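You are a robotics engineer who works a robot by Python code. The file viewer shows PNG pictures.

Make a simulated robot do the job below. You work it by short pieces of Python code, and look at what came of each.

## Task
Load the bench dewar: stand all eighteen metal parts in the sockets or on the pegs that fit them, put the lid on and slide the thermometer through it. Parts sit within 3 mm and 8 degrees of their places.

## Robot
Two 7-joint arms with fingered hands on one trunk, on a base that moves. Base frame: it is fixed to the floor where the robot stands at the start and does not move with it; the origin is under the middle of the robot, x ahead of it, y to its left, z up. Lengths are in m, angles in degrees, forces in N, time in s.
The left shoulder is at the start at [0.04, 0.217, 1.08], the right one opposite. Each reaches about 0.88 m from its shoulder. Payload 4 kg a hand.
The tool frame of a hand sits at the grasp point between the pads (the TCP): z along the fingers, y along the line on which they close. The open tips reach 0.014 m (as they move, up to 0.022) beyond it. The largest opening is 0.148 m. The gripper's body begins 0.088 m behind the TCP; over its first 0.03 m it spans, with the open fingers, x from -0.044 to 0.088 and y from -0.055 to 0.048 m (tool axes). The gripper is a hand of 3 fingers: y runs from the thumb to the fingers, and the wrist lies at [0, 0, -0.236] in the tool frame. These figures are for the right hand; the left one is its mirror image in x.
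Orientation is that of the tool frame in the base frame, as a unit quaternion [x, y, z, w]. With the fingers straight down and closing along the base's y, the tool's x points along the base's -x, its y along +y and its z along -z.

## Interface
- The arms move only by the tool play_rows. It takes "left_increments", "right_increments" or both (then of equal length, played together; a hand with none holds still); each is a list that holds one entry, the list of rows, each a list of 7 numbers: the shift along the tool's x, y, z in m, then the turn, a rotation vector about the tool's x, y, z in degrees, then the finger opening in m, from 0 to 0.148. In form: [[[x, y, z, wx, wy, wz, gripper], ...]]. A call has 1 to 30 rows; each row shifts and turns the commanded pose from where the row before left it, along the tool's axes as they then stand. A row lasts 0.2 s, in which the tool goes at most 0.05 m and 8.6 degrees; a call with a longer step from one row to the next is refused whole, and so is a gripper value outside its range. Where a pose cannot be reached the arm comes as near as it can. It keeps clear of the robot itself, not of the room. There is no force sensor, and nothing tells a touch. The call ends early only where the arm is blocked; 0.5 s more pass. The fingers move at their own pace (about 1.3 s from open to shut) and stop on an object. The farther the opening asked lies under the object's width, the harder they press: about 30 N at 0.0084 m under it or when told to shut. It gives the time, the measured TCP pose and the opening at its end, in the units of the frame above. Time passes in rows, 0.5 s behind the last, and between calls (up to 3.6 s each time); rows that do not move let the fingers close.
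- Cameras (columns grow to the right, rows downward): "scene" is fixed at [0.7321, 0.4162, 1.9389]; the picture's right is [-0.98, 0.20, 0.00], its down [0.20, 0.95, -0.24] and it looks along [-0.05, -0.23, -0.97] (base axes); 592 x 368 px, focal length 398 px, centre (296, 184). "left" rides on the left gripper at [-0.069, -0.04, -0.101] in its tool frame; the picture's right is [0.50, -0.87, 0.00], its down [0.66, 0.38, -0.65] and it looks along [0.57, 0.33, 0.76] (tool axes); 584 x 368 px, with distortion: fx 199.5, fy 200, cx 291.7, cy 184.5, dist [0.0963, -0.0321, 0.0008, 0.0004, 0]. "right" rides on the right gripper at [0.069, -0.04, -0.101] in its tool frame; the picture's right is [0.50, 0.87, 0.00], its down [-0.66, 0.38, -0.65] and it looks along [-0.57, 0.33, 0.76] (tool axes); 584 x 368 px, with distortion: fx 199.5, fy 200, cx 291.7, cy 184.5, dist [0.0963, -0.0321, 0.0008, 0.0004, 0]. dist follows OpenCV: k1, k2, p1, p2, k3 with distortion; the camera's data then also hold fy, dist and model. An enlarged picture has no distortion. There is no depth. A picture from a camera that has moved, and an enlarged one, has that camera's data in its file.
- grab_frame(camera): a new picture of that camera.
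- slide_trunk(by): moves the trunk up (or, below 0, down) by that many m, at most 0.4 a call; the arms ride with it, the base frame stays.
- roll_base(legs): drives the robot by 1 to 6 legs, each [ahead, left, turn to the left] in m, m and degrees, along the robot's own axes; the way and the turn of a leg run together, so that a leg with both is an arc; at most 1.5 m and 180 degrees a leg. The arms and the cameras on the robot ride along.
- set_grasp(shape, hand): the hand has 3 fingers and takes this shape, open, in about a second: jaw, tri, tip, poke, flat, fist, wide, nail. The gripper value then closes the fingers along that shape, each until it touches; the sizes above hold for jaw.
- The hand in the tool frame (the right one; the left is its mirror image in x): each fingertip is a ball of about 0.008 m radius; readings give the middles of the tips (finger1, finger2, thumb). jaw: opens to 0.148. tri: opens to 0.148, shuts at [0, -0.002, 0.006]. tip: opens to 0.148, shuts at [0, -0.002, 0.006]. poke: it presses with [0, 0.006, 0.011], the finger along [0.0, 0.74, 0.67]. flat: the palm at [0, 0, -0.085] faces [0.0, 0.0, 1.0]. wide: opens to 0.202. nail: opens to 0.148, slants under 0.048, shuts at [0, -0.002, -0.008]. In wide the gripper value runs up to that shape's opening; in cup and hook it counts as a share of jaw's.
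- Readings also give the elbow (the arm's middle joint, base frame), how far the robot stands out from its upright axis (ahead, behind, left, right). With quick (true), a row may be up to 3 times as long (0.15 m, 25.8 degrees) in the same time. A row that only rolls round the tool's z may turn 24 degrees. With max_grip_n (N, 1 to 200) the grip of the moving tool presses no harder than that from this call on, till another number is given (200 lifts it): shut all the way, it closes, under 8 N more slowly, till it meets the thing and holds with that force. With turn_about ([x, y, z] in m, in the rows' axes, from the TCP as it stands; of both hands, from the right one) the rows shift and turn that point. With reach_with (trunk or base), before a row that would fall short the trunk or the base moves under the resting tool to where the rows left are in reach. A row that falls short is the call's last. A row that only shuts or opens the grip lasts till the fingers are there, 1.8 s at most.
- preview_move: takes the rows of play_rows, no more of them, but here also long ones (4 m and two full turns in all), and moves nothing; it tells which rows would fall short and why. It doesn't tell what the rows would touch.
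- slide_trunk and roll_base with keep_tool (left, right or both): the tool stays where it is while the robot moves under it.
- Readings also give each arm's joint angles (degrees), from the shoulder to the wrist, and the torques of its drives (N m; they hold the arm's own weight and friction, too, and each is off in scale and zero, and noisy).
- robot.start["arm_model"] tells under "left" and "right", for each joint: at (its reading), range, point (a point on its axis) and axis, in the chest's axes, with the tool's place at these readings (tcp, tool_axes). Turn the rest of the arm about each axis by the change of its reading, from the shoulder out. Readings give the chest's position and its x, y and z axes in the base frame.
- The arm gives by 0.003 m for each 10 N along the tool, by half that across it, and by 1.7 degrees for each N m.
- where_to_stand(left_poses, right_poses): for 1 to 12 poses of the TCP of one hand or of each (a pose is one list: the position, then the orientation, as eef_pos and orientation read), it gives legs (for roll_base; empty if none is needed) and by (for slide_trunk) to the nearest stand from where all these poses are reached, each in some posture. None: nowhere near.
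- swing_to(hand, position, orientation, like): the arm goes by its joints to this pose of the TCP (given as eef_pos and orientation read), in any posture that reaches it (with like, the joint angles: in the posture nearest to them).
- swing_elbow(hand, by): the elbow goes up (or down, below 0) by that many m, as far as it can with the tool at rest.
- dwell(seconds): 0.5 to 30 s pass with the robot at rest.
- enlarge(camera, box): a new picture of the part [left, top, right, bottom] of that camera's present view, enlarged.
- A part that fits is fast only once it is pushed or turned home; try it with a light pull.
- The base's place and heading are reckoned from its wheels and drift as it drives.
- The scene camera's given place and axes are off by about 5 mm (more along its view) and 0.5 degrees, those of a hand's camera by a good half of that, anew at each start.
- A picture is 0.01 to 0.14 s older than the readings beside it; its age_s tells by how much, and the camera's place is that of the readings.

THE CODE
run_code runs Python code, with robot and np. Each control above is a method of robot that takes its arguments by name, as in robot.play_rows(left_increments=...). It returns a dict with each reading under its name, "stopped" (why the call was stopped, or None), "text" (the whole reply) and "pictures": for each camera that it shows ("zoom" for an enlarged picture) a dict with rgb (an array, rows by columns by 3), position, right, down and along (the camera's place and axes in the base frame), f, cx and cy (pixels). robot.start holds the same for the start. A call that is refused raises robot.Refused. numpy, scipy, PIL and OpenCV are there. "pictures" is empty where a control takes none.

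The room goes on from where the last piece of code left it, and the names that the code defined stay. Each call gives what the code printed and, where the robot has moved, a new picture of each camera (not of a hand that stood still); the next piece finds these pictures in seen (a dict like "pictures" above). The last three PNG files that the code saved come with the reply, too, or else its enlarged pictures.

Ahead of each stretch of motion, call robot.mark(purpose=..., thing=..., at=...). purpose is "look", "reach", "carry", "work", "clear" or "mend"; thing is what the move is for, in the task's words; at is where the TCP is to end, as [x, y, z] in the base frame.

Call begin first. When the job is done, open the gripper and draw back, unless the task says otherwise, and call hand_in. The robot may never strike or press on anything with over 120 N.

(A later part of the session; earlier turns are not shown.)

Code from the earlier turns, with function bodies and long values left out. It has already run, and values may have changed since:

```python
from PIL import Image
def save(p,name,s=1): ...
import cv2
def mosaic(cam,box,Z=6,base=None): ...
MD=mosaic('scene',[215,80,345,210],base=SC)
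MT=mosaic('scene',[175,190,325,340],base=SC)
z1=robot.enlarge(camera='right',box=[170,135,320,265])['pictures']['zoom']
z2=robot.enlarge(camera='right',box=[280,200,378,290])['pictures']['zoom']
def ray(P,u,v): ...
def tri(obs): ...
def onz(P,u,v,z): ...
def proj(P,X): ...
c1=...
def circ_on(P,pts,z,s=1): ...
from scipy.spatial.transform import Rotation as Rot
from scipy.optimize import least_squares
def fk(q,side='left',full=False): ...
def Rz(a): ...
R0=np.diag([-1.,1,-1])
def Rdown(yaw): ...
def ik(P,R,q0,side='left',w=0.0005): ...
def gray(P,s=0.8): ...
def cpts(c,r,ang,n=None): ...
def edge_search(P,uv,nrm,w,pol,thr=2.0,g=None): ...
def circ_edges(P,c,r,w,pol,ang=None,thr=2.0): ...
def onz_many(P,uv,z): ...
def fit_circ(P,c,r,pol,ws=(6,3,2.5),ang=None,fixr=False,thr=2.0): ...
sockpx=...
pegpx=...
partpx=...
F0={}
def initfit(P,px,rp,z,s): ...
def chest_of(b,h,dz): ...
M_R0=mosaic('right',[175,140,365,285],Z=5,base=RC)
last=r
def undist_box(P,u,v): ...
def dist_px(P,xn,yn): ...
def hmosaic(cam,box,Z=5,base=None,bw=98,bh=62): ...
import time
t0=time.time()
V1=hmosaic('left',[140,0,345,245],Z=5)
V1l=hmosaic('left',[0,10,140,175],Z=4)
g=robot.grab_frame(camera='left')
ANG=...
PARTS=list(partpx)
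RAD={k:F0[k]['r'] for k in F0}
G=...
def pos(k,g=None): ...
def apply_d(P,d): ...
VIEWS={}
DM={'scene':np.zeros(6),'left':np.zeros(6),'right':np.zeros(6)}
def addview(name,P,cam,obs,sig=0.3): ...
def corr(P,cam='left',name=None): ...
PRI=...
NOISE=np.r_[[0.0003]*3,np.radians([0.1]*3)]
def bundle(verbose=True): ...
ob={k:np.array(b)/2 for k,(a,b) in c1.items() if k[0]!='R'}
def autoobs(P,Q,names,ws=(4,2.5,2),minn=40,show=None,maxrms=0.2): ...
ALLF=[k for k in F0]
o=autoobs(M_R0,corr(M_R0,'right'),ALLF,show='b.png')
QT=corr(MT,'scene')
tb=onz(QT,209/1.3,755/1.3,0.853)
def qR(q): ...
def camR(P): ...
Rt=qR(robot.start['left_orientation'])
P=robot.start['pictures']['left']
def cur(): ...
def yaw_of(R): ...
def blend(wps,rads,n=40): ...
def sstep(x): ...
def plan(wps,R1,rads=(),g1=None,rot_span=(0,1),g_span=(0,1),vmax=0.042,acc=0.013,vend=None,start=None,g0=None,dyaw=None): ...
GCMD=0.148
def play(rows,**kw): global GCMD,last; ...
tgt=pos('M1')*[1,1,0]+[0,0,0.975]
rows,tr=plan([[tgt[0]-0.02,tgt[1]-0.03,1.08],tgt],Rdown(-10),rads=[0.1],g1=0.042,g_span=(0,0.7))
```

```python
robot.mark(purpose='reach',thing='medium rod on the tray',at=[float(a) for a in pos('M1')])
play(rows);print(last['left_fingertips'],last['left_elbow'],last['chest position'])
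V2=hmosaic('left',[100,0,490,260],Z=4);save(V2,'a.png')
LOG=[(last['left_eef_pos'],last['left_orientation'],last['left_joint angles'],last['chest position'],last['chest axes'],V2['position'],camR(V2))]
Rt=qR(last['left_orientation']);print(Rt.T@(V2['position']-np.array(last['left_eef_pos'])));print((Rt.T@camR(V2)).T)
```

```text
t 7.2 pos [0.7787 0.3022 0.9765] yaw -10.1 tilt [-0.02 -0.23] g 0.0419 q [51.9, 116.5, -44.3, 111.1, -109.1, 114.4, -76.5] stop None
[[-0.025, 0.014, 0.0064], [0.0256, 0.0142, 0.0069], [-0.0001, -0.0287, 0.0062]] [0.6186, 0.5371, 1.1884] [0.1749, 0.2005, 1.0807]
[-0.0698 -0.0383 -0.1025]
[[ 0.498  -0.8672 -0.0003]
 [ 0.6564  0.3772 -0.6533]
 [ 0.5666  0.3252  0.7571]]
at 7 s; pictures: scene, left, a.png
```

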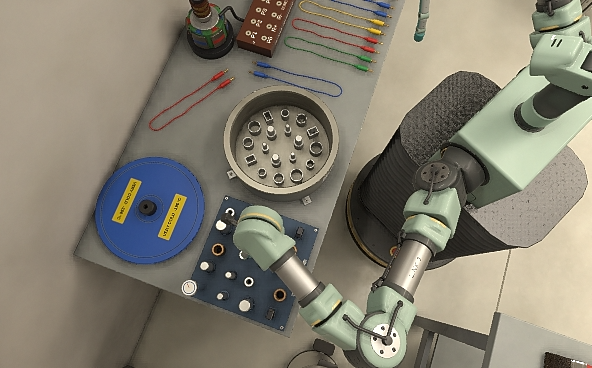

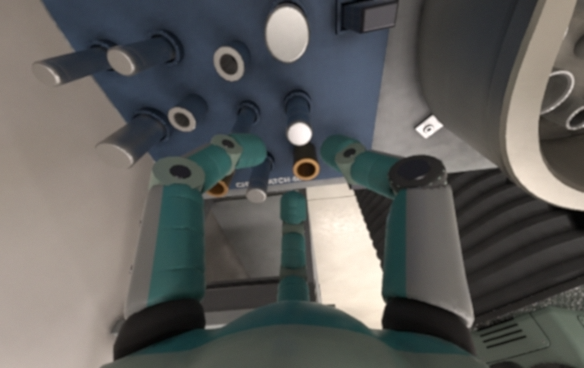

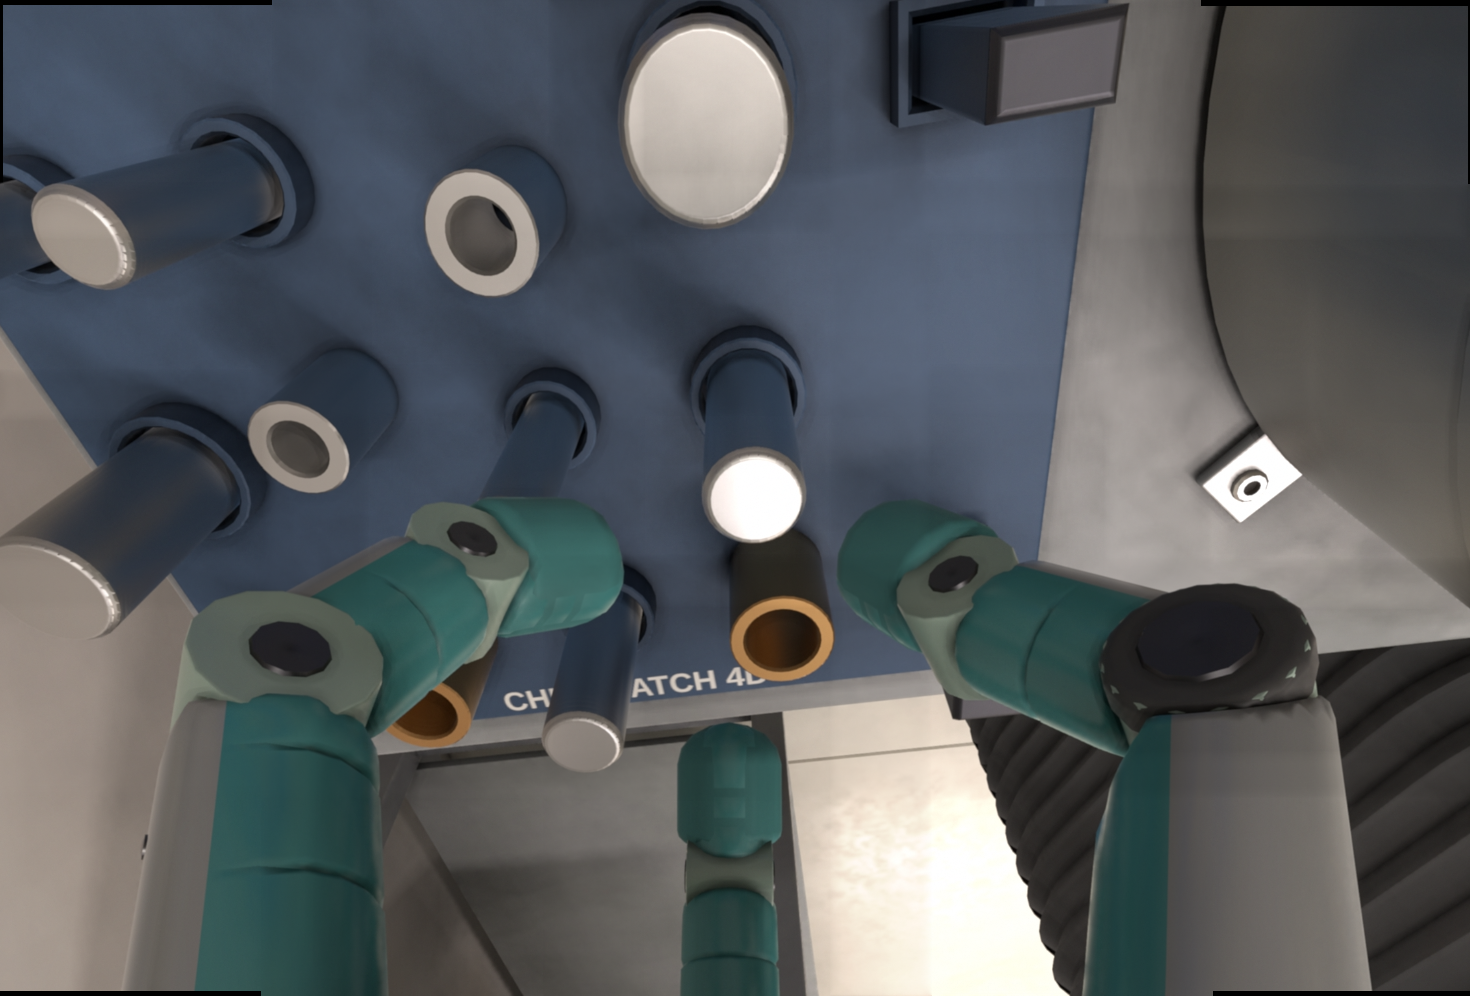

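```python
a30=np.radians(30);tl=np.arctan2(np.hypot(0.069,0.04),0.101)
Rm=np.array([[0.4983,-0.867,0],[0.6565,0.3773,-0.6532],[0.5663,0.3255,0.7572]]).T;u_,_,vt=np.linalg.svd(Rm);Rm=u_@vt
Tm=np.array([-0.0697,-0.0398,-0.1015])
def toolcam(P):
    Q=dict(P);Q['position']=Tm;Q['right'],Q['down'],Q['along']=Rm.T;return Q
T2=toolcam(V2)
def onplane(P,u,v,n,d):
    o,r=ray(P,u,v);return o+r*(d-o@n)/(r@n)
for w in (0.008,0.010,0.012):
    nf=np.array([-0.5,-0.866,0]);rf=np.array([-0.866,0.5,0])
    th=[onplane(T2,u,v,np.array([-1.,0,0]),w) for u,v in [(953,573),(1198,640),(1320,650),(1015,545)]]
    fi=[onplane(T2,u,v,nf,w) for u,v in [(472,538),(290,648),(186,650),(410,520)]]
    print(w,'thumb',[(round(-p[1],4),round(p[2],4)) for p in th]);print('   f',[(round(p@rf,4),round(p[2],4)) for p in fi])
print(proj(T2,np.array(last['left_fingertips'])),proj(T2,[0,0,0]))
addview('V2',V2,'left',{k:np.array(v,float) for k,v in {'L2':(706,124),'M1':(754,497),'M2':(584,743),'B1':(782,639),'W2':(482,232),'W3':(299,447),'S2':(78,238),'L3':(48,592)}.items()},1.2)
bundle()
```

```text
0.008 thumb [(np.float64(0.038), np.float64(-0.0138)), (np.float64(0.0563), np.float64(-0.0404)), (np.float64(0.0635), np.float64(-0.0467)), (np.float64(0.0461), np.float64(-0.0137))]
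   f [(np.float64(0.0428), np.float64(-0.0093)), (np.float64(0.0534), np.float64(-0.04)), (np.float64(0.0603), np.float64(-0.0448)), (np.float64(0.0502), np.float64(-0.0115))]
0.01 thumb [(np.float64(0.0381), np.float64(-0.0166)), (np.float64(0.0557), np.float64(-0.0424)), (np.float64(0.0627), np.float64(-0.0485)), (np.float64(0.0459), np.float64(-0.0166))]
   f [(np.float64(0.0427), np.float64(-0.0123)), (np.float64(0.0529), np.float64(-0.042)), (np.float64(0.0596), np.float64(-0.0467)), (np.float64(0.0499), np.float64(-0.0144))]
0.012 thumb [(np.float64(0.0381), np.float64(-0.0195)), (np.float64(0.0552), np.float64(-0.0444)), (np.float64(0.062), np.float64(-0.0503)), (np.float64(0.0457), np.float64(-0.0194))]
   f [(np.float64(0.0426), np.float64(-0.0153)), (np.float64(0.0525), np.float64(-0.044)), (np.float64(0.059), np.float64(-0.0485)), (np.float64(0.0496), np.float64(-0.0173))]
[[568.0806 565.6377]
 [727.7327 762.1744]
 [884.7663 568.0395]] [[725.6414 665.053 ]]
MD 15 rms px 0.06 worst Sm1 0.19 
MT 18 rms px 0.04 worst W2 0.10 
V1 13 rms px 0.10 worst Sl2 0.25 (array([-0.01,  0.04,  0.04]), array([-0.02, -0.02, -0.02]))
MR0 8 rms px 0.09 worst sc2 0.28 
V1m 10 rms px 0.81 worst L3 2.12 (array([-0.  , -0.02, -0.06]), array([ 0.03, -0.01, -0.02]))
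z2 11 rms px 0.59 worst B1 1.17 
V2 8 rms px 0.73 worst W2 1.49 (array([ 0.01, -0.01,  0.03]), array([-0.  , -0.  ,  0.02]))
{'cx': (0.6936, 1.64), 'cy': (0.0479, 1.52), 'th': (-0.0312, 3.98), 'Rs': (0.0924, 0.29), 'Rp': (0.0457, 0.14), 'ZS': (0.9098, 2.67), 'ZP': (0.9378, 2.64), 'zW': (0.8968, 2.67), 'zB': (0.897, 2.66), 'zL': (0.9265, 2.63), 'zM': (0.9261, 2.61), 'zS': (0.9265, 2.62), 'zs': (0.8593, 2.73)}
scene [ 2.23 -4.57 17.9 ] [ 0.07  -0.103  0.251]
right [ 0.22 -4.02  1.72] [-0.107  0.088 -0.146]
left [-0.59  0.75  0.5 ] [ 0.074 -0.249 -0.106]
sd left [1.67 1.99 2.12] [0.086 0.16  0.184]
at 7 s; pictures: none, as the robot has not moved
```

```python
def fit_axis_circle(views,cxy,r,z,w=4,it=3,fixr=False):
    # views: list of (Q,pol,ang)
    for k in range(it):
        E=[(Q,circ_edges(Q,[cxy[0],cxy[1],z],r,w if k==0 else 2.5,pol,ang,1.0)) for Q,pol,ang in views]
        def f(p): return np.concatenate([(np.linalg.norm(onz_many(Q,e,p[1])[:,:2]-cxy[:2],axis=1)-(r if fixr else p[0]))*1000 for Q,e in E if len(e)])
        s=least_squares(f,[r,z],loss='cauchy',f_scale=0.15,x_scale=0.001);z=s.x[1];r=r if fixr else s.x[0]
    return round(r,5),round(z,5),round(float(np.median(np.abs(s.fun))),3),len(s.fun)
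QD=corr(MD,'scene');QT=corr(MT,'scene');Q1=corr(V1,'left','V1');Q2=corr(V2,'left','V2')
C=np.array([G['cx'],G['cy']])
def man(Q,pts,cxy,s=1,r0=0.1,z0=0.9):
    uv=np.array(pts,float)/s
    return least_squares(lambda p:np.linalg.norm(onz_many(Q,uv,p[1])[:,:2]-cxy[:2],axis=1)-p[0],[r0,z0]).x
for nm,Q,pts,s in [('rim outer',QD,[(78,540),(600,46),(1116,540),(600,1024)],1.5),('rim inner',QD,[(132,540),(600,95),(1060,540),(600,969)],1.5)]:
    r,z=man(Q,pts,C,s);print(nm,r,z,fit_axis_circle([(QD,0,None)],C,r,z))
for nm,pts in [('rim inner V1',[(897,240),(480,733),(715,650),(215,640)]),('chamfer bottom',[(886,240),(480,718),(705,640),(215,624)]),('floor',[(855,240),(520,617),(745,535),(220,500),(35,100)]),('outer',[(963,240),(480,769),(790,655)])]:
    r,z=man(Q1,pts,C);print(nm,r,z,fit_axis_circle([(Q1,0,np.radians(np.linspace(50,215,80)))],C,r,z))
def zfor(Q,u,v,cxy,r):
    zs=np.arange(0.84,0.97,0.0001);o,d=ray(Q,u,v);X=o+np.outer((zs-o[2])/d[2],d);e=np.linalg.norm(X[:,:2]-cxy[:2],axis=1)-r
    return [round(zs[i],4) for i in np.where(e[1:]*e[:-1]<0)[0]]
print('sock floor Sl3',zfor(Q1,728,391,pos('Sl3'),0.015),'outer base',zfor(Q1,730,291,pos('Sl3'),0.017))
print('sock floor Sl2',zfor(Q1,552,559,pos('Sl2'),0.015),'outer base',zfor(Q1,549,480,pos('Sl2'),0.017))
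print('sock floor Sm2',zfor(Q1,424,548,pos('Sm2'),0.012),'outer base',zfor(Q1,424,483,pos('Sm2'),0.014))
print('shoulder PB1',man(Q1,[(550,268),(590,228),(636,270)],pos('PB1'),r0=0.012),'PB3',man(Q1,[(350,388),(388,362),(430,405)],pos('PB3'),r0=0.012),'PS1',man(Q1,[(497,79),(537,118),(503,153)],pos('PS1'),r0=0.008),'PS2',man(Q1,[(501,402),(529,380),(557,410)],pos('PS2'),r0=0.008))
print('peg PB1',man(Q1,[(557,270),(590,252),(619,280)],pos('PB1'),r0=0.009),'PS2',man(Q1,[(507,405),(526,394),(545,412)],pos('PS2'),r0=0.005))
print('sleeve base W2',zfor(Q2,530,150,pos('W2'),0.011),'W3',zfor(Q2,368,355,pos('W3'),0.011),'B1',zfor(Q1,489,842,pos('B1'),0.0147))
print('screw',tri([(QT,1097/1.3,313/1.3),(Q1,631,800)]),'corner',tri([(QT,1124/1.3,299/1.3),(Q1,651,790)]))
print('foot',tri([(QD,826/1.5,1087/1.5),(Q2,1252,487)]),tri([(QD,810/1.5,1128/1.5),(Q2,1241,521)]))
for k in ['W2','B1','M1','L2','S1']:
    f=fit_circ(QT,pos(k),RAD[k],-1);print(k,2000*f['r'])
for k in ['Sl2','Sm2','Ss2']:
    f=fit_circ(Q1,pos(k),RAD[k],-1);f2=fit_circ(Q1,pos(k),RAD[k]-0.0015,1,ws=(3,2.5));print(k,2000*f['r'],2000*f2['r'])
for k,ri in [('W2',0.007),('B1',0.011)]:
    f=fit_circ(Q2,pos(k),RAD[k],-1);f2=fit_circ(Q2,pos(k),ri,1);print(k,2000*f['r'],2000*f2['r'])
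```

```text
rim outer 0.14727066421068374 0.9638276118694048 (np.float64(0.14687), np.float64(0.96357), 0.037, 71)
rim inner 0.13169915004253496 0.9635700964088482 (np.float64(0.13194), np.float64(0.9637), 0.021, 72)
rim inner V1 0.1330079039688366 0.9573042019134982 (np.float64(0.13188), np.float64(0.9638), 0.045, 72)
chamfer bottom 0.1304545847136473 0.9522185640251681 (np.float64(0.12893), np.float64(0.95977), 0.045, 73)
Traceback (most recent call last):
  File "code16", line 16, in <module>
    r,z=man(Q1,pts,C);print(nm,r,z,fit_axis_circle([(Q1,0,np.radians(np.linspace(50,215,80)))],C,r,z))
                                   ~~~~~~~~~~~~~~~^^^^^^^^^^^^^^^^^^^^^^^^^^^^^^^^^^^^^^^^^^^^^^^^^^^
  File "code16", line 6, in fit_axis_circle
    s=least_squares(f,[r,z],loss='cauchy',f_scale=0.15,x_scale=0.001);z=s.x[1];r=r if fixr else s.x[0]
  File "code16", line 5, in f
    def f(p): return np.concatenate([(np.linalg.norm(onz_many(Q,e,p[1])[:,:2]-cxy[:2],axis=1)-(r if fixr else p[0]))*1000 for Q,e in E if len(e)])
                     ~~~~~~~~~~~~~~^^^^^^^^^^^^^^^^^^^^^^^^^^^^^^^^^^^^^^^^^^^^^^^^^^^^^^^^^^^^^^^^^^^^^^^^^^^^^^^^^^^^^^^^^^^^^^^^^^^^^^^^^^^^^^^
ValueError: need at least one array to concatenate
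at 7 s; pictures: none, as the robot has not moved
```

```python
def zfor(Q,u,v,cxy,r):
    zs=np.arange(0.84,0.97,0.0001);o,d=ray(Q,u,v);X=o+np.outer((zs-o[2])/d[2],d);e=np.linalg.norm(X[:,:2]-cxy[:2],axis=1)-r
    return [round(float(zs[i]),4) for i in np.where(e[1:]*e[:-1]<0)[0]]
print('floor',zfor(Q1,520,617,C,0.1289),zfor(Q1,855,240,C,0.1289))
print('sock floor Sl3',zfor(Q1,728,391,pos('Sl3'),0.015),'outer base',zfor(Q1,730,291,pos('Sl3'),0.017))
print('sock floor Sl2',zfor(Q1,552,559,pos('Sl2'),0.015),'outer base',zfor(Q1,549,480,pos('Sl2'),0.017))
print('sock floor Sm2',zfor(Q1,424,548,pos('Sm2'),0.012),'outer base',zfor(Q1,424,483,pos('Sm2'),0.014))
print('shoulder PB1',man(Q1,[(550,268),(590,228),(636,270)],pos('PB1'),r0=0.012),'PB3',man(Q1,[(350,388),(388,362),(430,405)],pos('PB3'),r0=0.012),'PS1',man(Q1,[(497,79),(537,118),(503,153)],pos('PS1'),r0=0.008),'PS2',man(Q1,[(501,402),(529,380),(557,410)],pos('PS2'),r0=0.008))
print('peg PB1',man(Q1,[(557,270),(590,252),(619,280)],pos('PB1'),r0=0.009),'PS2',man(Q1,[(507,405),(526,394),(545,412)],pos('PS2'),r0=0.005))
print('sleeve base W2',zfor(Q2,530,150,pos('W2'),0.011),'W3',zfor(Q2,368,355,pos('W3'),0.011),'B1',zfor(Q1,489,842,pos('B1'),0.0147))
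print('screw',tri([(QT,1097/1.3,313/1.3),(Q1,631,800)]),'corner',tri([(QT,1124/1.3,299/1.3),(Q1,651,790)]))
print('foot',tri([(QD,826/1.5,1087/1.5),(Q2,1252,487)]),tri([(QD,810/1.5,1128/1.5),(Q2,1241,521)]))
for k in ['W2','B1','M1','L2','S1']:
    f=fit_circ(QT,pos(k),RAD[k],-1);print(k,2000*f['r'])
for k in ['Sl2','Sm2','Ss2']:
    f=fit_circ(Q1,pos(k),RAD[k],-1);f2=fit_circ(Q1,pos(k),RAD[k]-0.0015,1,ws=(3,2.5));print(k,2000*f['r'],2000*f2['r'])
for k,ri in [('W2',0.007),('B1',0.011)]:
    f=fit_circ(Q2,pos(k),RAD[k],-1);f2=fit_circ(Q2,pos(k),ri,1);print(k,2000*f['r'],2000*f2['r'])
za=robot.enlarge(camera='scene',box=[235,105,325,161])['pictures']['zoom'];save(za,'a.png',2)
zb=robot.enlarge(camera='left',box=[250,85,348,147])['pictures']['zoom'];save(zb,'b.png',2)
zc=robot.enlarge(camera='left',box=[180,35,278,97])['pictures']['zoom'];save(zc,'c.png',2)
```

```text
floor [0.8812] [0.8843]
sock floor Sl3 [0.8786] outer base [0.8814]
sock floor Sl2 [0.8791, 0.9413] outer base [0.8812]
sock floor Sm2 [0.8814, 0.9252] outer base [0.8815]
shoulder PB1 [0.0132 0.9065] PB3 [0.0131 0.9091] PS1 [0.0087 0.9093] PS2 [0.0093 0.9079]
peg PB1 [0.0096 0.9232] PS2 [0.0066 0.9143]
sleeve base W2 [0.8607] W3 [0.8584] B1 [0.8612]
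screw (array([0.6514, 0.2855, 0.8606]), [np.float64(0.000156114305240892), np.float64(0.00015611430524071208)]) corner (array([0.6412, 0.2822, 0.8566]), [np.float64(0.00012121830123694254), np.float64(0.00012121830123692747)])
foot (array([0.6574, 0.202 , 0.8573]), [np.float64(0.00018437645200792497), np.float64(0.000184376452007934)]) (array([0.6661, 0.2147, 0.878 ]), [np.float64(0.002165274582039716), np.float64(0.0021652745820397645)])
W2 22.0179039436225
B1 28.89333658454189
M1 19.047508568626448
L2 24.880127309286852
S1 13.030160625855622
Sl2 34.11173593049312 30.885416013706717
Sm2 28.190183808262763 24.93727096937252
Ss2 22.09519234725863 19.096759097716628
W2 22.36599065068321 14.168702491577825
B1 28.898479353713547 21.986300052100297
at 7 s; pictures: a.png, b.png, c.png
```

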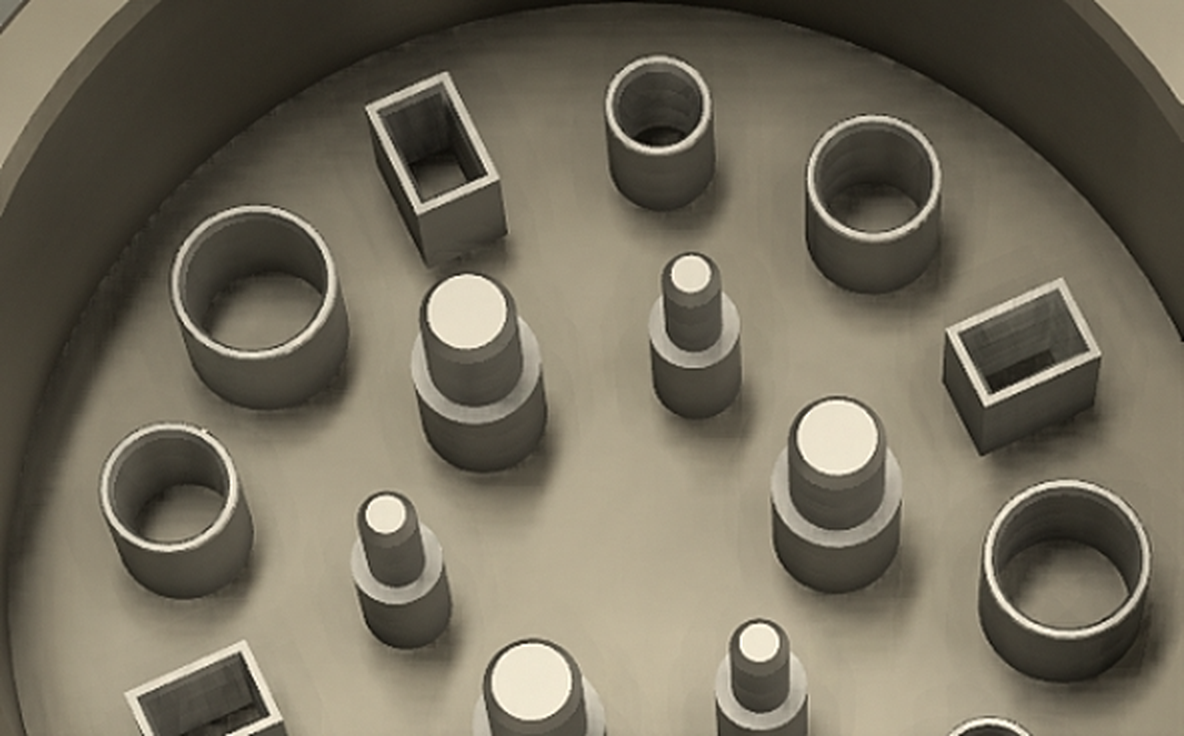

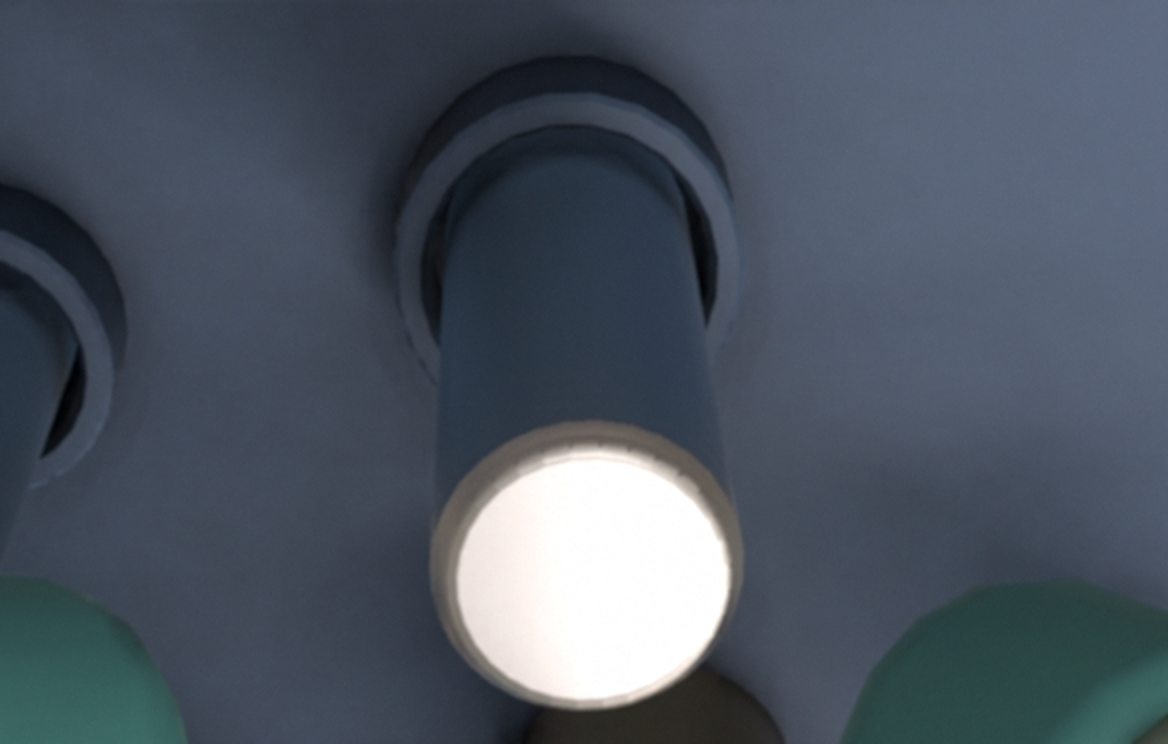

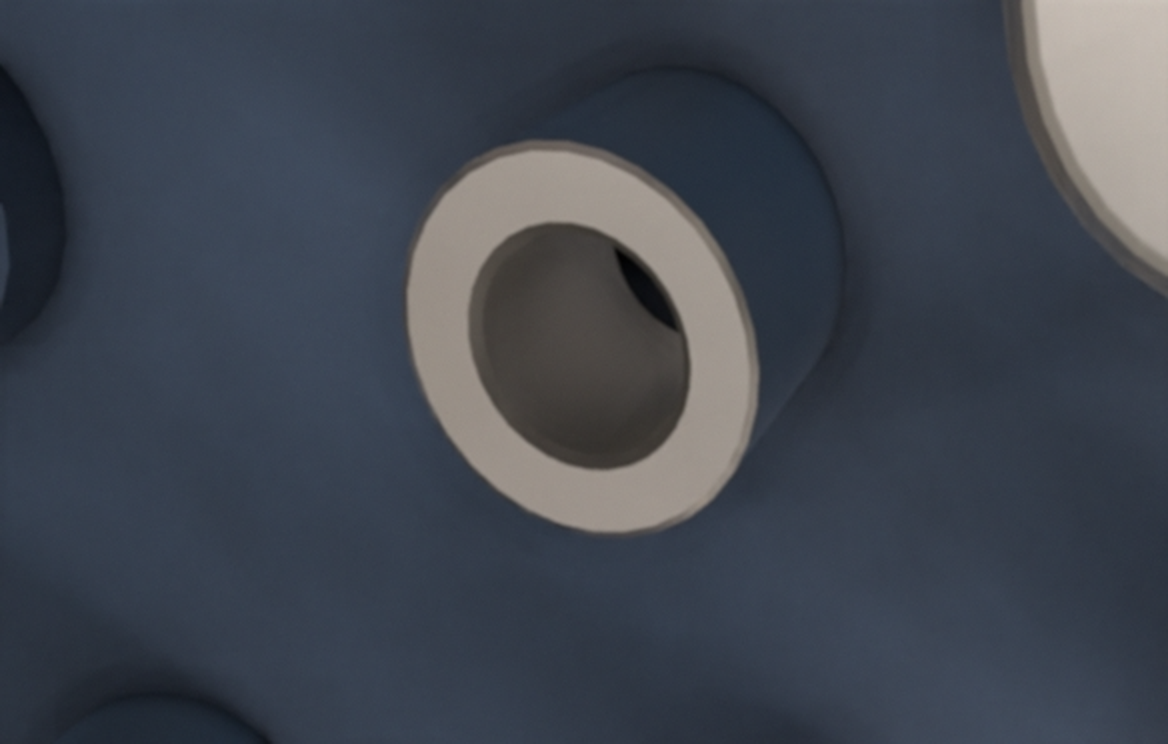

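```python
Tm=np.array([-0.0693,-0.0399,-0.101])
def tcp_from(P,name=None):
    Q=P
    if name: # per-view pose noise only
        Qf=apply_d(apply_d(P,DM['left']),VIEWS[name]['d'])
        Rc=camR(Qf)@Rot.from_rotvec(DM['left'][3:]).as_matrix().T;pc=Qf['position']-Rc@DM['left'][:3]
    else: Rc=camR(P);pc=np.array(P['position'])
    R=Rc@Rm.T;return pc-R@Tm,R
print(tcp_from(V2,'V2')[0],last['left_eef_pos'],tcp_from(V1,'V1')[0],pos('M1'))
def plan(wps,R1,rads=(),gs=(),rot_span=(0,1),vmax=0.042,acc=0.013,start=None):
    p0,Ra=cur()[:2] if start is None else start
    pts,s=blend([p0]+list(wps),rads);L=s[-1]
    x=np.clip((s/L-rot_span[0])/(rot_span[1]-rot_span[0]),0,1);fr=0.5*x+0.5*sstep(x)
    rv=Rot.from_matrix(R1@Ra.T).as_rotvec();angd=np.degrees(np.linalg.norm(rv))
    dl=np.maximum(np.diff(s)/vmax,np.diff(fr)*angd/8.0)
    v=np.diff(s)/dl;ds=s[1]
    v=np.r_[v[0],np.minimum(v[1:],v[:-1]),v[-1]];v[0]=min(v[0],acc*0.3);v[-1]=min(v[-1],acc*0.2)
    for i in range(1,len(v)): v[i]=min(v[i],np.sqrt(v[i-1]**2+2*acc*ds))
    for i in range(len(v)-2,-1,-1): v[i]=min(v[i],np.sqrt(v[i+1]**2+2*acc*0.7*ds))
    T=np.r_[0,np.cumsum(ds/((v[1:]+v[:-1])/2))];N=int(np.ceil(T[-1]))
    sk=np.interp(np.linspace(0,T[-1],N+1),T,s)
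    rows=[];pp,Rp=p0,Ra;tr=[];g=GCMD
    for k in range(1,N+1):
        p=np.array([np.interp(sk[k],s,pts[:,i]) for i in range(3)]);R=Rot.from_rotvec(rv*np.interp(sk[k],s,fr)).as_matrix()@Ra
        for fq,gv in gs:
            if sk[k]/L>=fq: g=gv
        rows.append([float(a) for a in np.r_[Rp.T@(p-pp),np.degrees(Rot.from_matrix(Rp.T@R).as_rotvec()),g]]);pp,Rp=p,R;tr.append(p)
    return rows,np.array(tr)
def logit(P): LOG.append((last['left_eef_pos'],last['left_orientation'],last['left_joint angles'],last['chest position'],last['chest axes'],P['position'],camR(P)))
pc,Rc=tcp_from(V2,'V2');p0=0.6*pc+0.4*cur()[0]
tgt=pos('M1').copy();tgt[2]=0.9235
rows,tr=plan([tgt],Rdown(-16.8),gs=[(0,0.032)],acc=0.008,start=(p0,Rc));print(tr)
play(rows);print(last['left_fingertips'])
V3=hmosaic('left',[100,0,490,260],Z=4);save(V3,'a.png');logit(V3);print(tcp_from(V3)[0])
```

```text
[0.7794 0.3037 0.978 ] [0.7787, 0.3022, 0.9765] [0.6053 0.066  1.1608] [0.7783 0.2977 0.9261]
[[0.779  0.3026 0.9724]
 [0.7789 0.3015 0.9614]
 [0.7786 0.3    0.9463]
 [0.7785 0.2988 0.9346]
 [0.7783 0.2981 0.927 ]
 [0.7783 0.2977 0.9235]]
t 8.9 pos [0.7797 0.2976 0.9228] yaw -16.4 tilt [-0.19  0.26] g 0.0335 q [55.3, 114.2, -54.4, 114.4, -110.1, 106.1, -76.5] stop None
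[[-0.0217, 0.0125, 0.0055], [0.0207, 0.0122, 0.0061], [0.0003, -0.0235, 0.0062]]
[0.7785 0.298  0.9237]
at 9 s; pictures: scene, left, a.png
```

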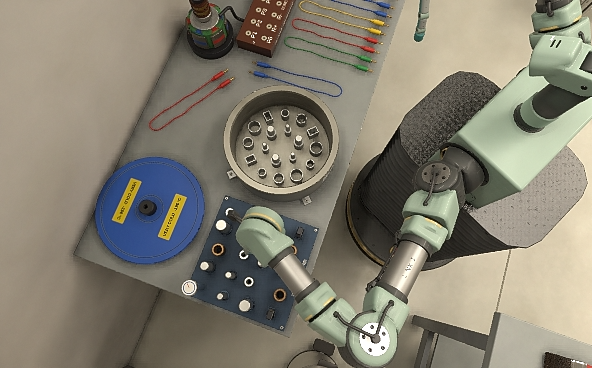

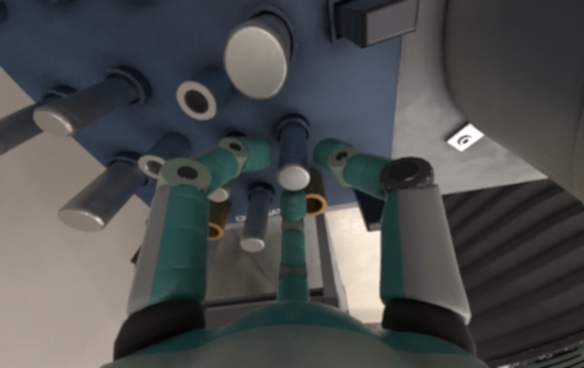

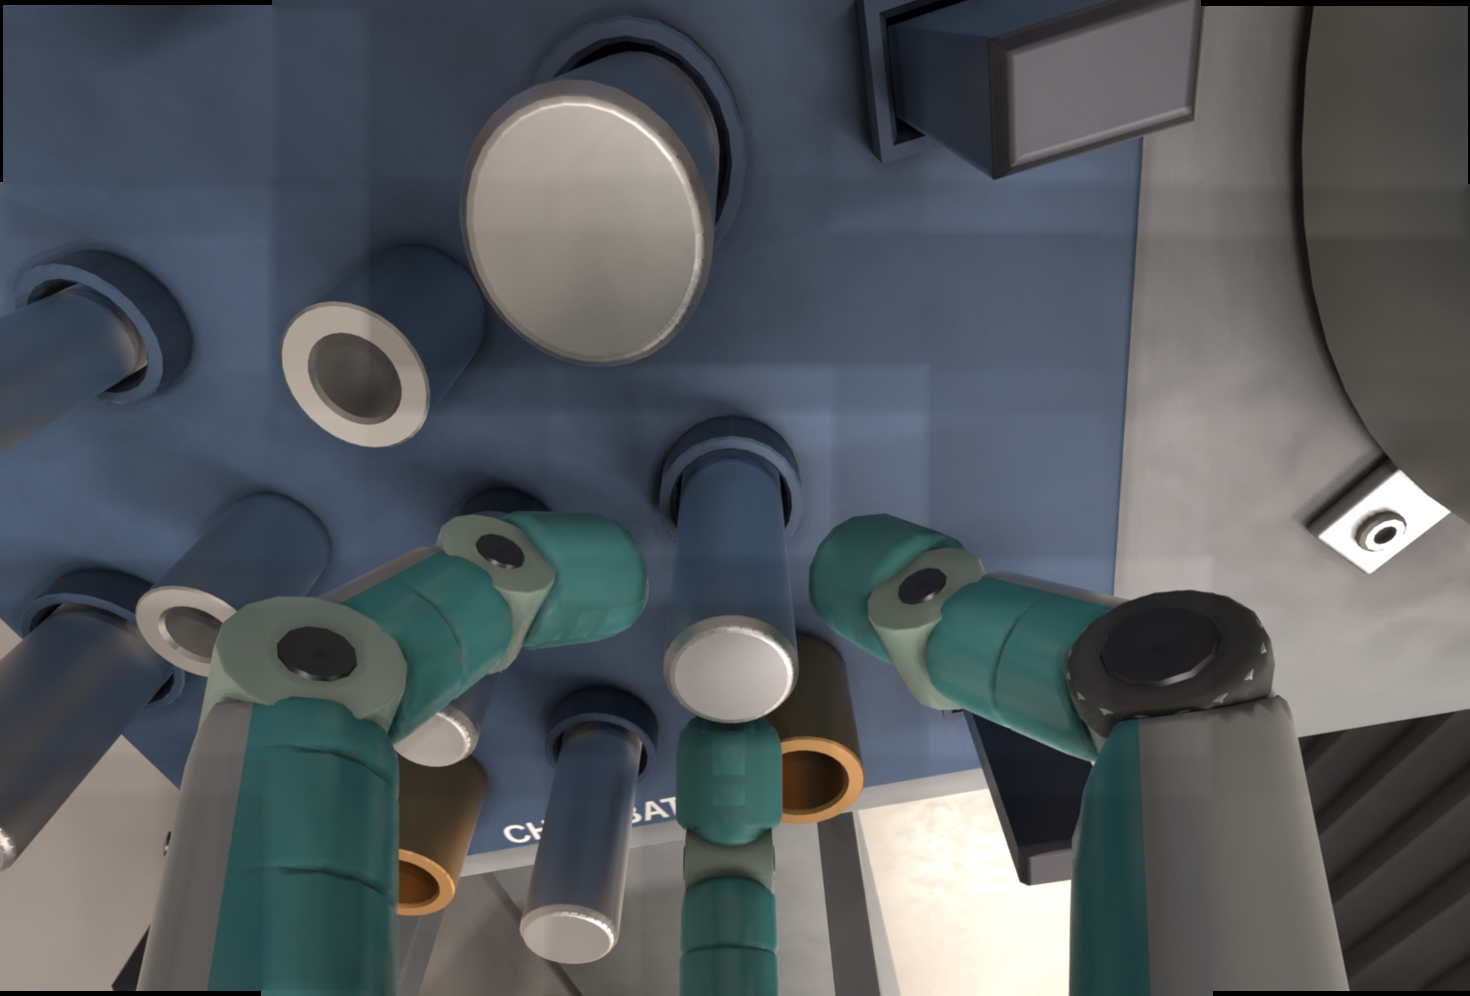

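```python
addview('V3',V3,'left',{k:np.array(v,float) for k,v in {'L2':(586,227),'M1':(731,672),'M2':(568,937),'W2':(355,376)}.items()},1.5)
bundle()
play([[0,0,0,0,0,0,0.013]],max_grip_n=25);print(last['left_fingertips'])
V4=hmosaic('left',[230,90,360,215],Z=6);save(V4,'a.png');logit(V4);print(tcp_from(V4)[0])
```

```text
MD 15 rms px 0.06 worst Sm1 0.20 
MT 18 rms px 0.07 worst W2 0.27 
V1 13 rms px 0.10 worst Sl2 0.26 (array([-0.01,  0.04,  0.03]), array([-0.04, -0.02, -0.01]))
MR0 8 rms px 0.09 worst sc2 0.27 
V1m 10 rms px 0.82 worst L3 2.09 (array([-0.01, -0.01, -0.06]), array([ 0.01, -0.01, -0.01]))
z2 11 rms px 0.58 worst B1 1.19 
V2 8 rms px 0.78 worst W3 1.48 (array([-0.03, -0.02,  0.06]), array([-0.02,  0.  ,  0.03]))
V3 4 rms px 1.35 worst W2 2.33 (array([ 0.04,  0.  , -0.02]), array([ 0.06,  0.  , -0.02]))
{'cx': (0.6935, 1.57), 'cy': (0.0478, 1.43), 'th': (-0.0313, 3.78), 'Rs': (0.0924, 0.24), 'Rp': (0.0457, 0.12), 'ZS': (0.9098, 2.61), 'ZP': (0.9378, 2.59), 'zW': (0.8968, 2.59), 'zB': (0.8969, 2.6), 'zL': (0.9262, 2.57), 'zM': (0.9261, 2.54), 'zS': (0.9264, 2.57), 'zs': (0.8592, 2.65)}
scene [ 2.05 -4.55 17.78] [ 0.074 -0.089  0.255]
right [ 0.3  -4.04  1.58] [-0.097  0.08  -0.143]
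left [-0.5   0.78  0.45] [ 0.108 -0.248 -0.107]
sd left [1.61 1.94 2.08] [0.082 0.153 0.176]
t 10.2 pos [0.779  0.2966 0.9204] yaw -16.4 tilt [-0.19  0.26] g 0.0203 q [55.3, 114.2, -54.5, 114.4, -110.1, 106.0, -76.4] stop None
[[-0.0139, 0.0078, 0.0048], [0.0129, 0.0066, 0.005], [0.0001, -0.0171, 0.0046]]
[0.779  0.2978 0.9227]
at 10 s; pictures: scene, left, a.png
```

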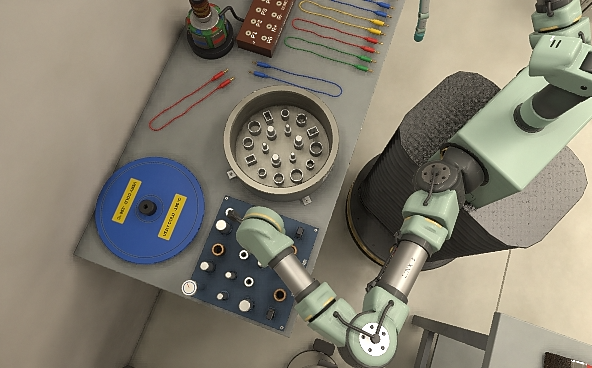

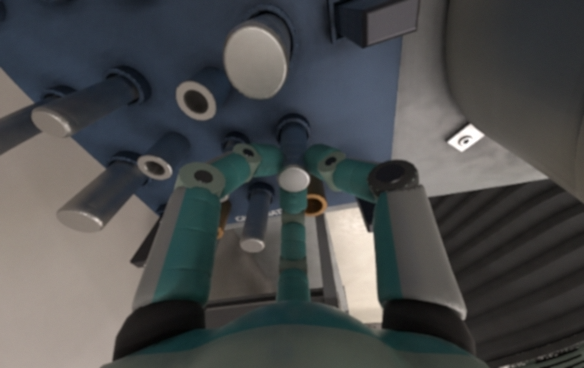

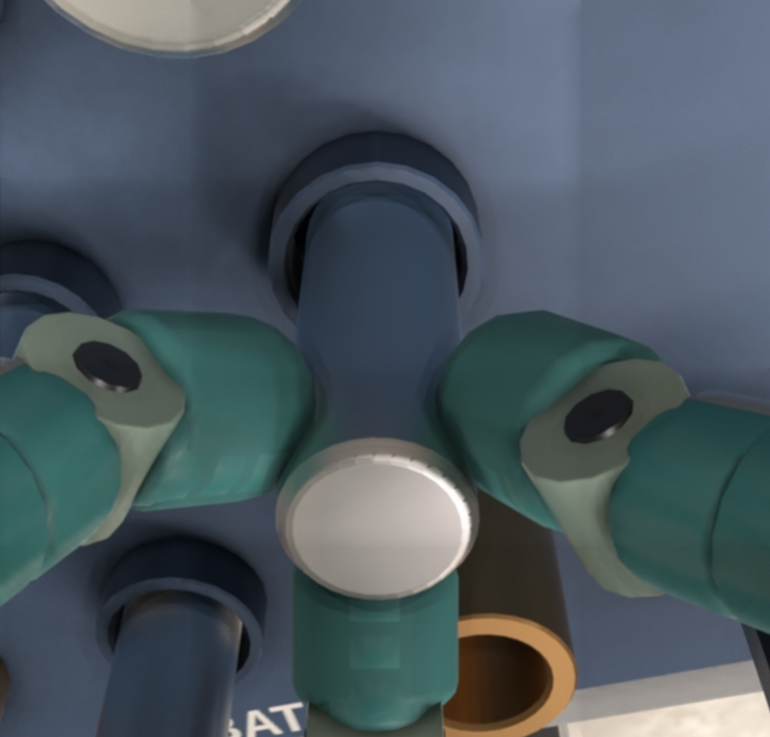

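```python
DIA={'L':0.026,'M':0.020,'S':0.014,'W':0.023,'B':0.030,'b':0.021}
ZT=0.8570
BARS={'bA':onz(QT,975/1.3,314/1.3,0.927),'bB':onz(QT,737/1.3,981/1.3,0.927),'bC':onz(QT,603/1.3,183/1.3,0.927)}
def ppos(k): return BARS[k] if k[0]=='b' else pos(k)
TRAY=[k for k in PARTS if k[0]!='s']+list(BARS)
FILLED={}
THERM=np.array([0.977,0.368])
def obstacles(skip=()):
    O=[]
    for k in TRAY:
        if k not in skip: p=ppos(k);O.append((k,p[0],p[1],DIA[k[0]]/2,p[2]+0.001))
    for k in ANG:
        if k in skip: continue
        p=pos(k)
        if k in FILLED: O.append((k,p[0],p[1],DIA[FILLED[k][0]]/2+0.0015,G['ZS']+0.042))
        O.append((k,p[0],p[1],{'PB':0.0095,'PS':0.0055,'Sl':0.017,'Sm':0.014,'Ss':0.011}.get(k[:2],0.016),p[2]))
    if 'therm' not in skip: O.append(('therm',THERM[0],THERM[1],0.02,0.99))
    return O
def hand_spheres(g):
    S=[];rt=g/2+0.008;rd=rt+0.0115;rk=0.054-(0.042-g)/2*0.7
    for a in (-90,30,150):
        d=np.array([np.cos(np.radians(a)),np.sin(np.radians(a)),0]);tn=np.array([-d[1],d[0],0])
        for (r0,z0),(r1,z1),rr in [((rt,0.006),(rd,-0.015),0.0085),((rd,-0.015),(rk,-0.042),0.0095),((rk,-0.042),(0.04,-0.09),0.0105)]:
            for t in np.linspace(0,1,5):
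                for o in (-0.002,0.002): S.append(np.r_[d*(r0+(r1-r0)*t)+tn*o+[0,0,z0+(z1-z0)*t],rr])
    S.append(np.r_[Tm+[0,0,-0.005],0.02]);S.append([0,0,-0.135,0.05])
    return np.array(S)
def clear_of(X,rad,O):
    best=(1,None)
    for k,x,y,r,zt in O:
        dr=np.hypot(X[:,0]-x,X[:,1]-y)-r;dz=X[:,2]-zt
        d=np.where((dr>0)&(dz>0),np.hypot(dr,dz),np.maximum(dr,dz))-rad
        if d.min()<best[0]: best=(float(d.min()),k)
    R=np.hypot(X[:,0]-G['cx'],X[:,1]-G['cy']);dr=np.maximum(0.129-R,R-0.148);dz=X[:,2]-(G['ZS']+0.054)
    d=np.where((dr>0)&(dz>0),np.hypot(dr,dz),np.maximum(dr,dz));d=np.maximum(d,np.where(R<0.138,((0.129-R)+(dz+0.004))/1.414,-1))-rad
    if d.min()<best[0]: best=(float(d.min()),'wall')
    return best
def hand_clear(p,R,g,O):
    S=hand_spheres(g);return clear_of(S[:,:3]@R.T+p,S[:,3],O)
def rows_poses(rows,start):
    p,R=start;out=[]
    for r in rows:
        for h in range(4):
            p=p+R@np.array(r[:3])/4;R=R@Rot.from_rotvec(np.radians(r[3:6])/4).as_matrix();out.append((p,R,r[6]))
    return out
def check(rows,start,skip,held=None,g=None):
    O=obstacles(skip);ps=rows_poses(rows,start);hb=(1,None);pb=(1,None)
    # smooth like the arm's lag
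    P=np.array([p for p,_,_ in ps]);Pl=[];x=start[0].copy()
    for p in P: x=x+(p-x)*0.3;Pl.append(x)
    for (p,R,gg),pl in zip(ps,Pl):
        for q in (p,pl):
            hb=min(hb,hand_clear(q,R,gg if g is None else g,O),key=lambda a:a[0])
            if held:
                a=np.linspace(0,2*np.pi,12,endpoint=False);X=np.c_[held[0]/2*np.cos(a),held[0]/2*np.sin(a),np.full(12,held[1])]
                pb=min(pb,clear_of(X@R.T+q,0,O),key=lambda a:a[0])
    return (round(hb[0],4),hb[1]),(round(pb[0],4),pb[1])
def here(P): return tcp_from(P)
st=here(V4);T=pos('Sm2').copy();T[2]=G['ZS']+0.067+0.009
rows,tr=plan([[st[0][0],st[0][1],1.058],[T[0],T[1],1.058],T],Rdown(-16.8),rads=[(0.075,0.07),(0.045,0.055)],rot_span=(0.2,0.8),start=st)
print(len(rows),check(rows,st,['M1','Sm2'],(0.02,0.068),0.02));print(tr)
pv=robot.preview_move(left_increments=[rows]);print(pv['text'][:200])
if 'every row' in pv['text']:
    robot.mark(purpose='carry',thing='medium rod to its socket',at=[float(T[0]),float(T[1]),0.947])
    play(rows)
    V5=hmosaic('left',[130,0,460,215],Z=4);save(V5,'a.png');logit(V5);print(tcp_from(V5)[0],T)
```

```text
12 ((0.0223, 'S1'), (0.015, 'wall'))
[[0.779  0.2978 0.9321]
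 [0.779  0.2978 0.9531]
 [0.779  0.2977 0.9856]
 [0.7765 0.2907 1.0241]
 [0.7671 0.2651 1.0515]
 [0.7539 0.2287 1.058 ]
 [0.7404 0.1916 1.058 ]
 [0.7276 0.1565 1.0528]
 [0.7214 0.1394 1.0291]
 [0.7202 0.1363 1.0068]
 [0.7202 0.1362 0.9923]
 [0.7202 0.1362 0.9858]]
every row is in reach
left fingertips at the last pose, as now bent (base frame): [[0.734, 0.139, 0.981], [0.708, 0.146, 0.981], [0.714, 0.119, 0.981]]
t 13.1 pos [0.7194 0.1361 0.9846] yaw -16.9 tilt [ 0.21 -0.15] g 0.0207 q [-5.0, 108.7, 17.9, 118.0, -104.6, 111.7, -51.7] stop None
[0.7192 0.137  0.9857] [0.7202 0.1362 0.9858]
at 13 s; pictures: scene, left, a.png
```

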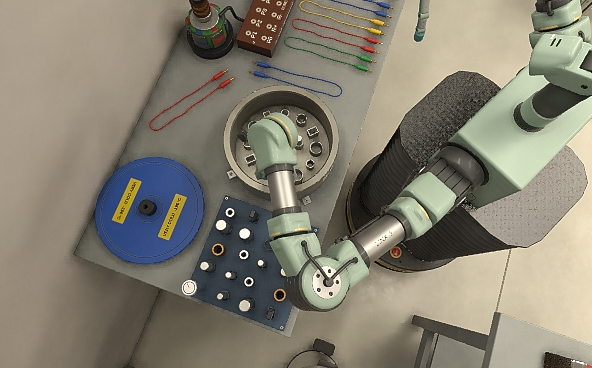

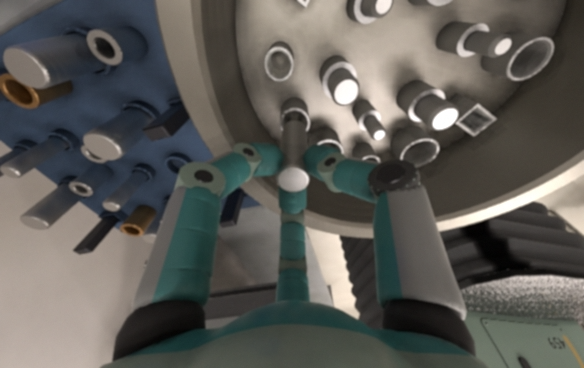

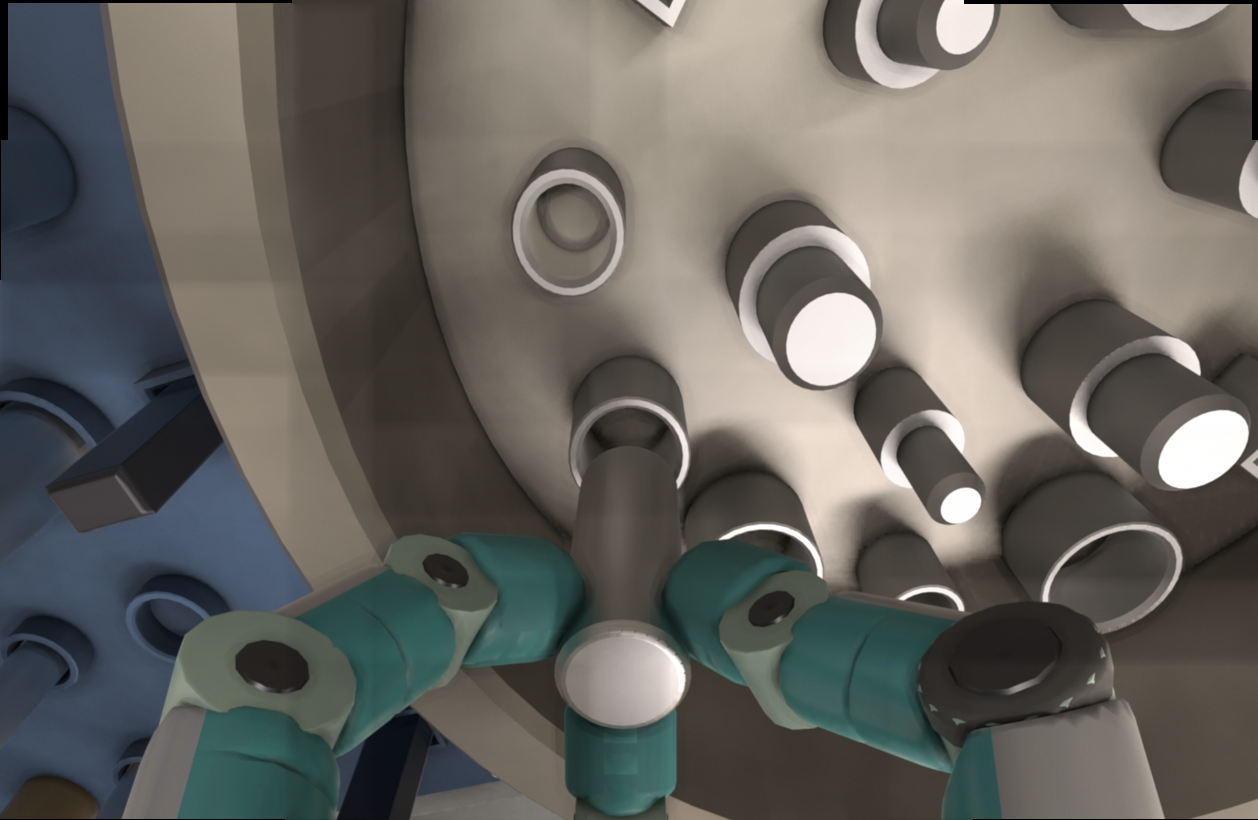

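```python
RAD.update({k:{'Sl':0.01705,'Sm':0.01408,'Ss':0.01105}[k[:2]] for k in sockpx});RAD.update({k:{'PB':0.008,'PS':0.004}[k[:2]] for k in pegpx})
ROUND=[k for k in ANG if k[0]!='R']
def register(P,name,feats,show=None,first_w=8,minn=30):
    Q=corr(P)
    o=autoobs(P,Q,feats,ws=(first_w,3,2.5),minn=minn,show=show)
    addview(name,P,'left',o,0.4);return o
o=register(V5,'V5',ROUND,show='a.png');print(o.keys());bundle()
from scipy.spatial import ConvexHull
def cyl_pts(b,ax,D,L,c,n=90):
    ax=ax/np.linalg.norm(ax);e1=np.cross(ax,[0,1,0]);e1/=np.linalg.norm(e1);e2=np.cross(ax,e1);a=np.linspace(0,2*np.pi,n,endpoint=False)
    ring=np.outer(np.cos(a),e1)+np.outer(np.sin(a),e2)
    return np.concatenate([b+ax*h+ring*r for h,r in [(0,D/2-c),(c,D/2),(L-c,D/2),(L,D/2-c)]])
def hull_of(Q,X):
    uv=proj(Q,X);h=ConvexHull(uv);return uv[h.vertices],h.equations
def hull_samples(v,step=3):
    pts=[];nr=[];vv=np.r_[v,v[:1]];s=np.r_[0,np.cumsum(np.linalg.norm(np.diff(vv,axis=0),axis=1))]
    for t in np.arange(0,s[-1],step):
        i=min(np.searchsorted(s,t,'right')-1,len(v)-1);d=(vv[i+1]-vv[i])/(s[i+1]-s[i]);pts.append(vv[i]+d*(t-s[i]));nr.append([d[1],-d[0]])
    return np.array(pts),np.array(nr)
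def fingermask(P,grow=9):
    im=cv2.GaussianBlur(P['rgb'],(5,5),0).astype(int);m=((im[...,1]-im[...,0]>12)&(im[...,1]>=im[...,2]-4)).astype(np.uint8)
    m=cv2.morphologyEx(m,cv2.MORPH_OPEN,np.ones((9,9),np.uint8));return cv2.dilate(m,np.ones((grow,grow),np.uint8))>0
Z6=hmosaic('left',[245,85,343,205],Z=6)
save(Z6,'b.png',1.5)
```

```text
dict_keys(['PS3', 'PB3', 'PS2', 'PB1', 'Ss2', 'Sm2', 'Sl2', 'Sl3'])
MD 15 rms px 0.07 worst Sm1 0.20 
MT 18 rms px 0.08 worst L2 0.29 
V1 13 rms px 0.13 worst Sl2 0.28 (array([ 0.13, -0.1 ,  0.18]), array([-0.07, -0.08,  0.01]))
MR0 8 rms px 0.11 worst PS3 0.25 
V1m 10 rms px 0.92 worst L3 2.16 (array([-0.05,  0.05, -0.08]), array([-0.03, -0.06, -0.03]))
z2 11 rms px 0.59 worst B1 1.06 
V2 8 rms px 0.85 worst L3 1.48 (array([ 0.04, -0.06,  0.35]), array([-0.02,  0.04,  0.08]))
V3 4 rms px 1.30 worst W2 2.23 (array([ 0.07, -0.13,  0.15]), array([0.1 , 0.01, 0.01]))
V5 8 rms px 0.15 worst Sm2 0.35 (array([-0.18,  0.21, -0.62]), array([ 0.03,  0.05, -0.04]))
{'cx': (0.6927, 0.99), 'cy': (0.0438, 0.93), 'th': (-0.0388, 2.46), 'Rs': (0.0929, 0.17), 'Rp': (0.046, 0.09), 'ZS': (0.9073, 2.53), 'ZP': (0.9354, 2.52), 'zW': (0.895, 2.55), 'zB': (0.8952, 2.56), 'zL': (0.9246, 2.54), 'zM': (0.9247, 2.52), 'zS': (0.9248, 2.54), 'zs': (0.8568, 2.57)}
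scene [-0.27 -7.05 14.76] [0.071 0.004 0.668]
right [ 0.69 -8.28 -0.73] [-0.198 -0.194  0.175]
left [ 0.97 -2.24 -1.98] [ 0.103 -0.436  0.214]
sd left [1.05 1.76 1.98] [0.072 0.115 0.118]
at 13 s; pictures: a.png, b.png
```

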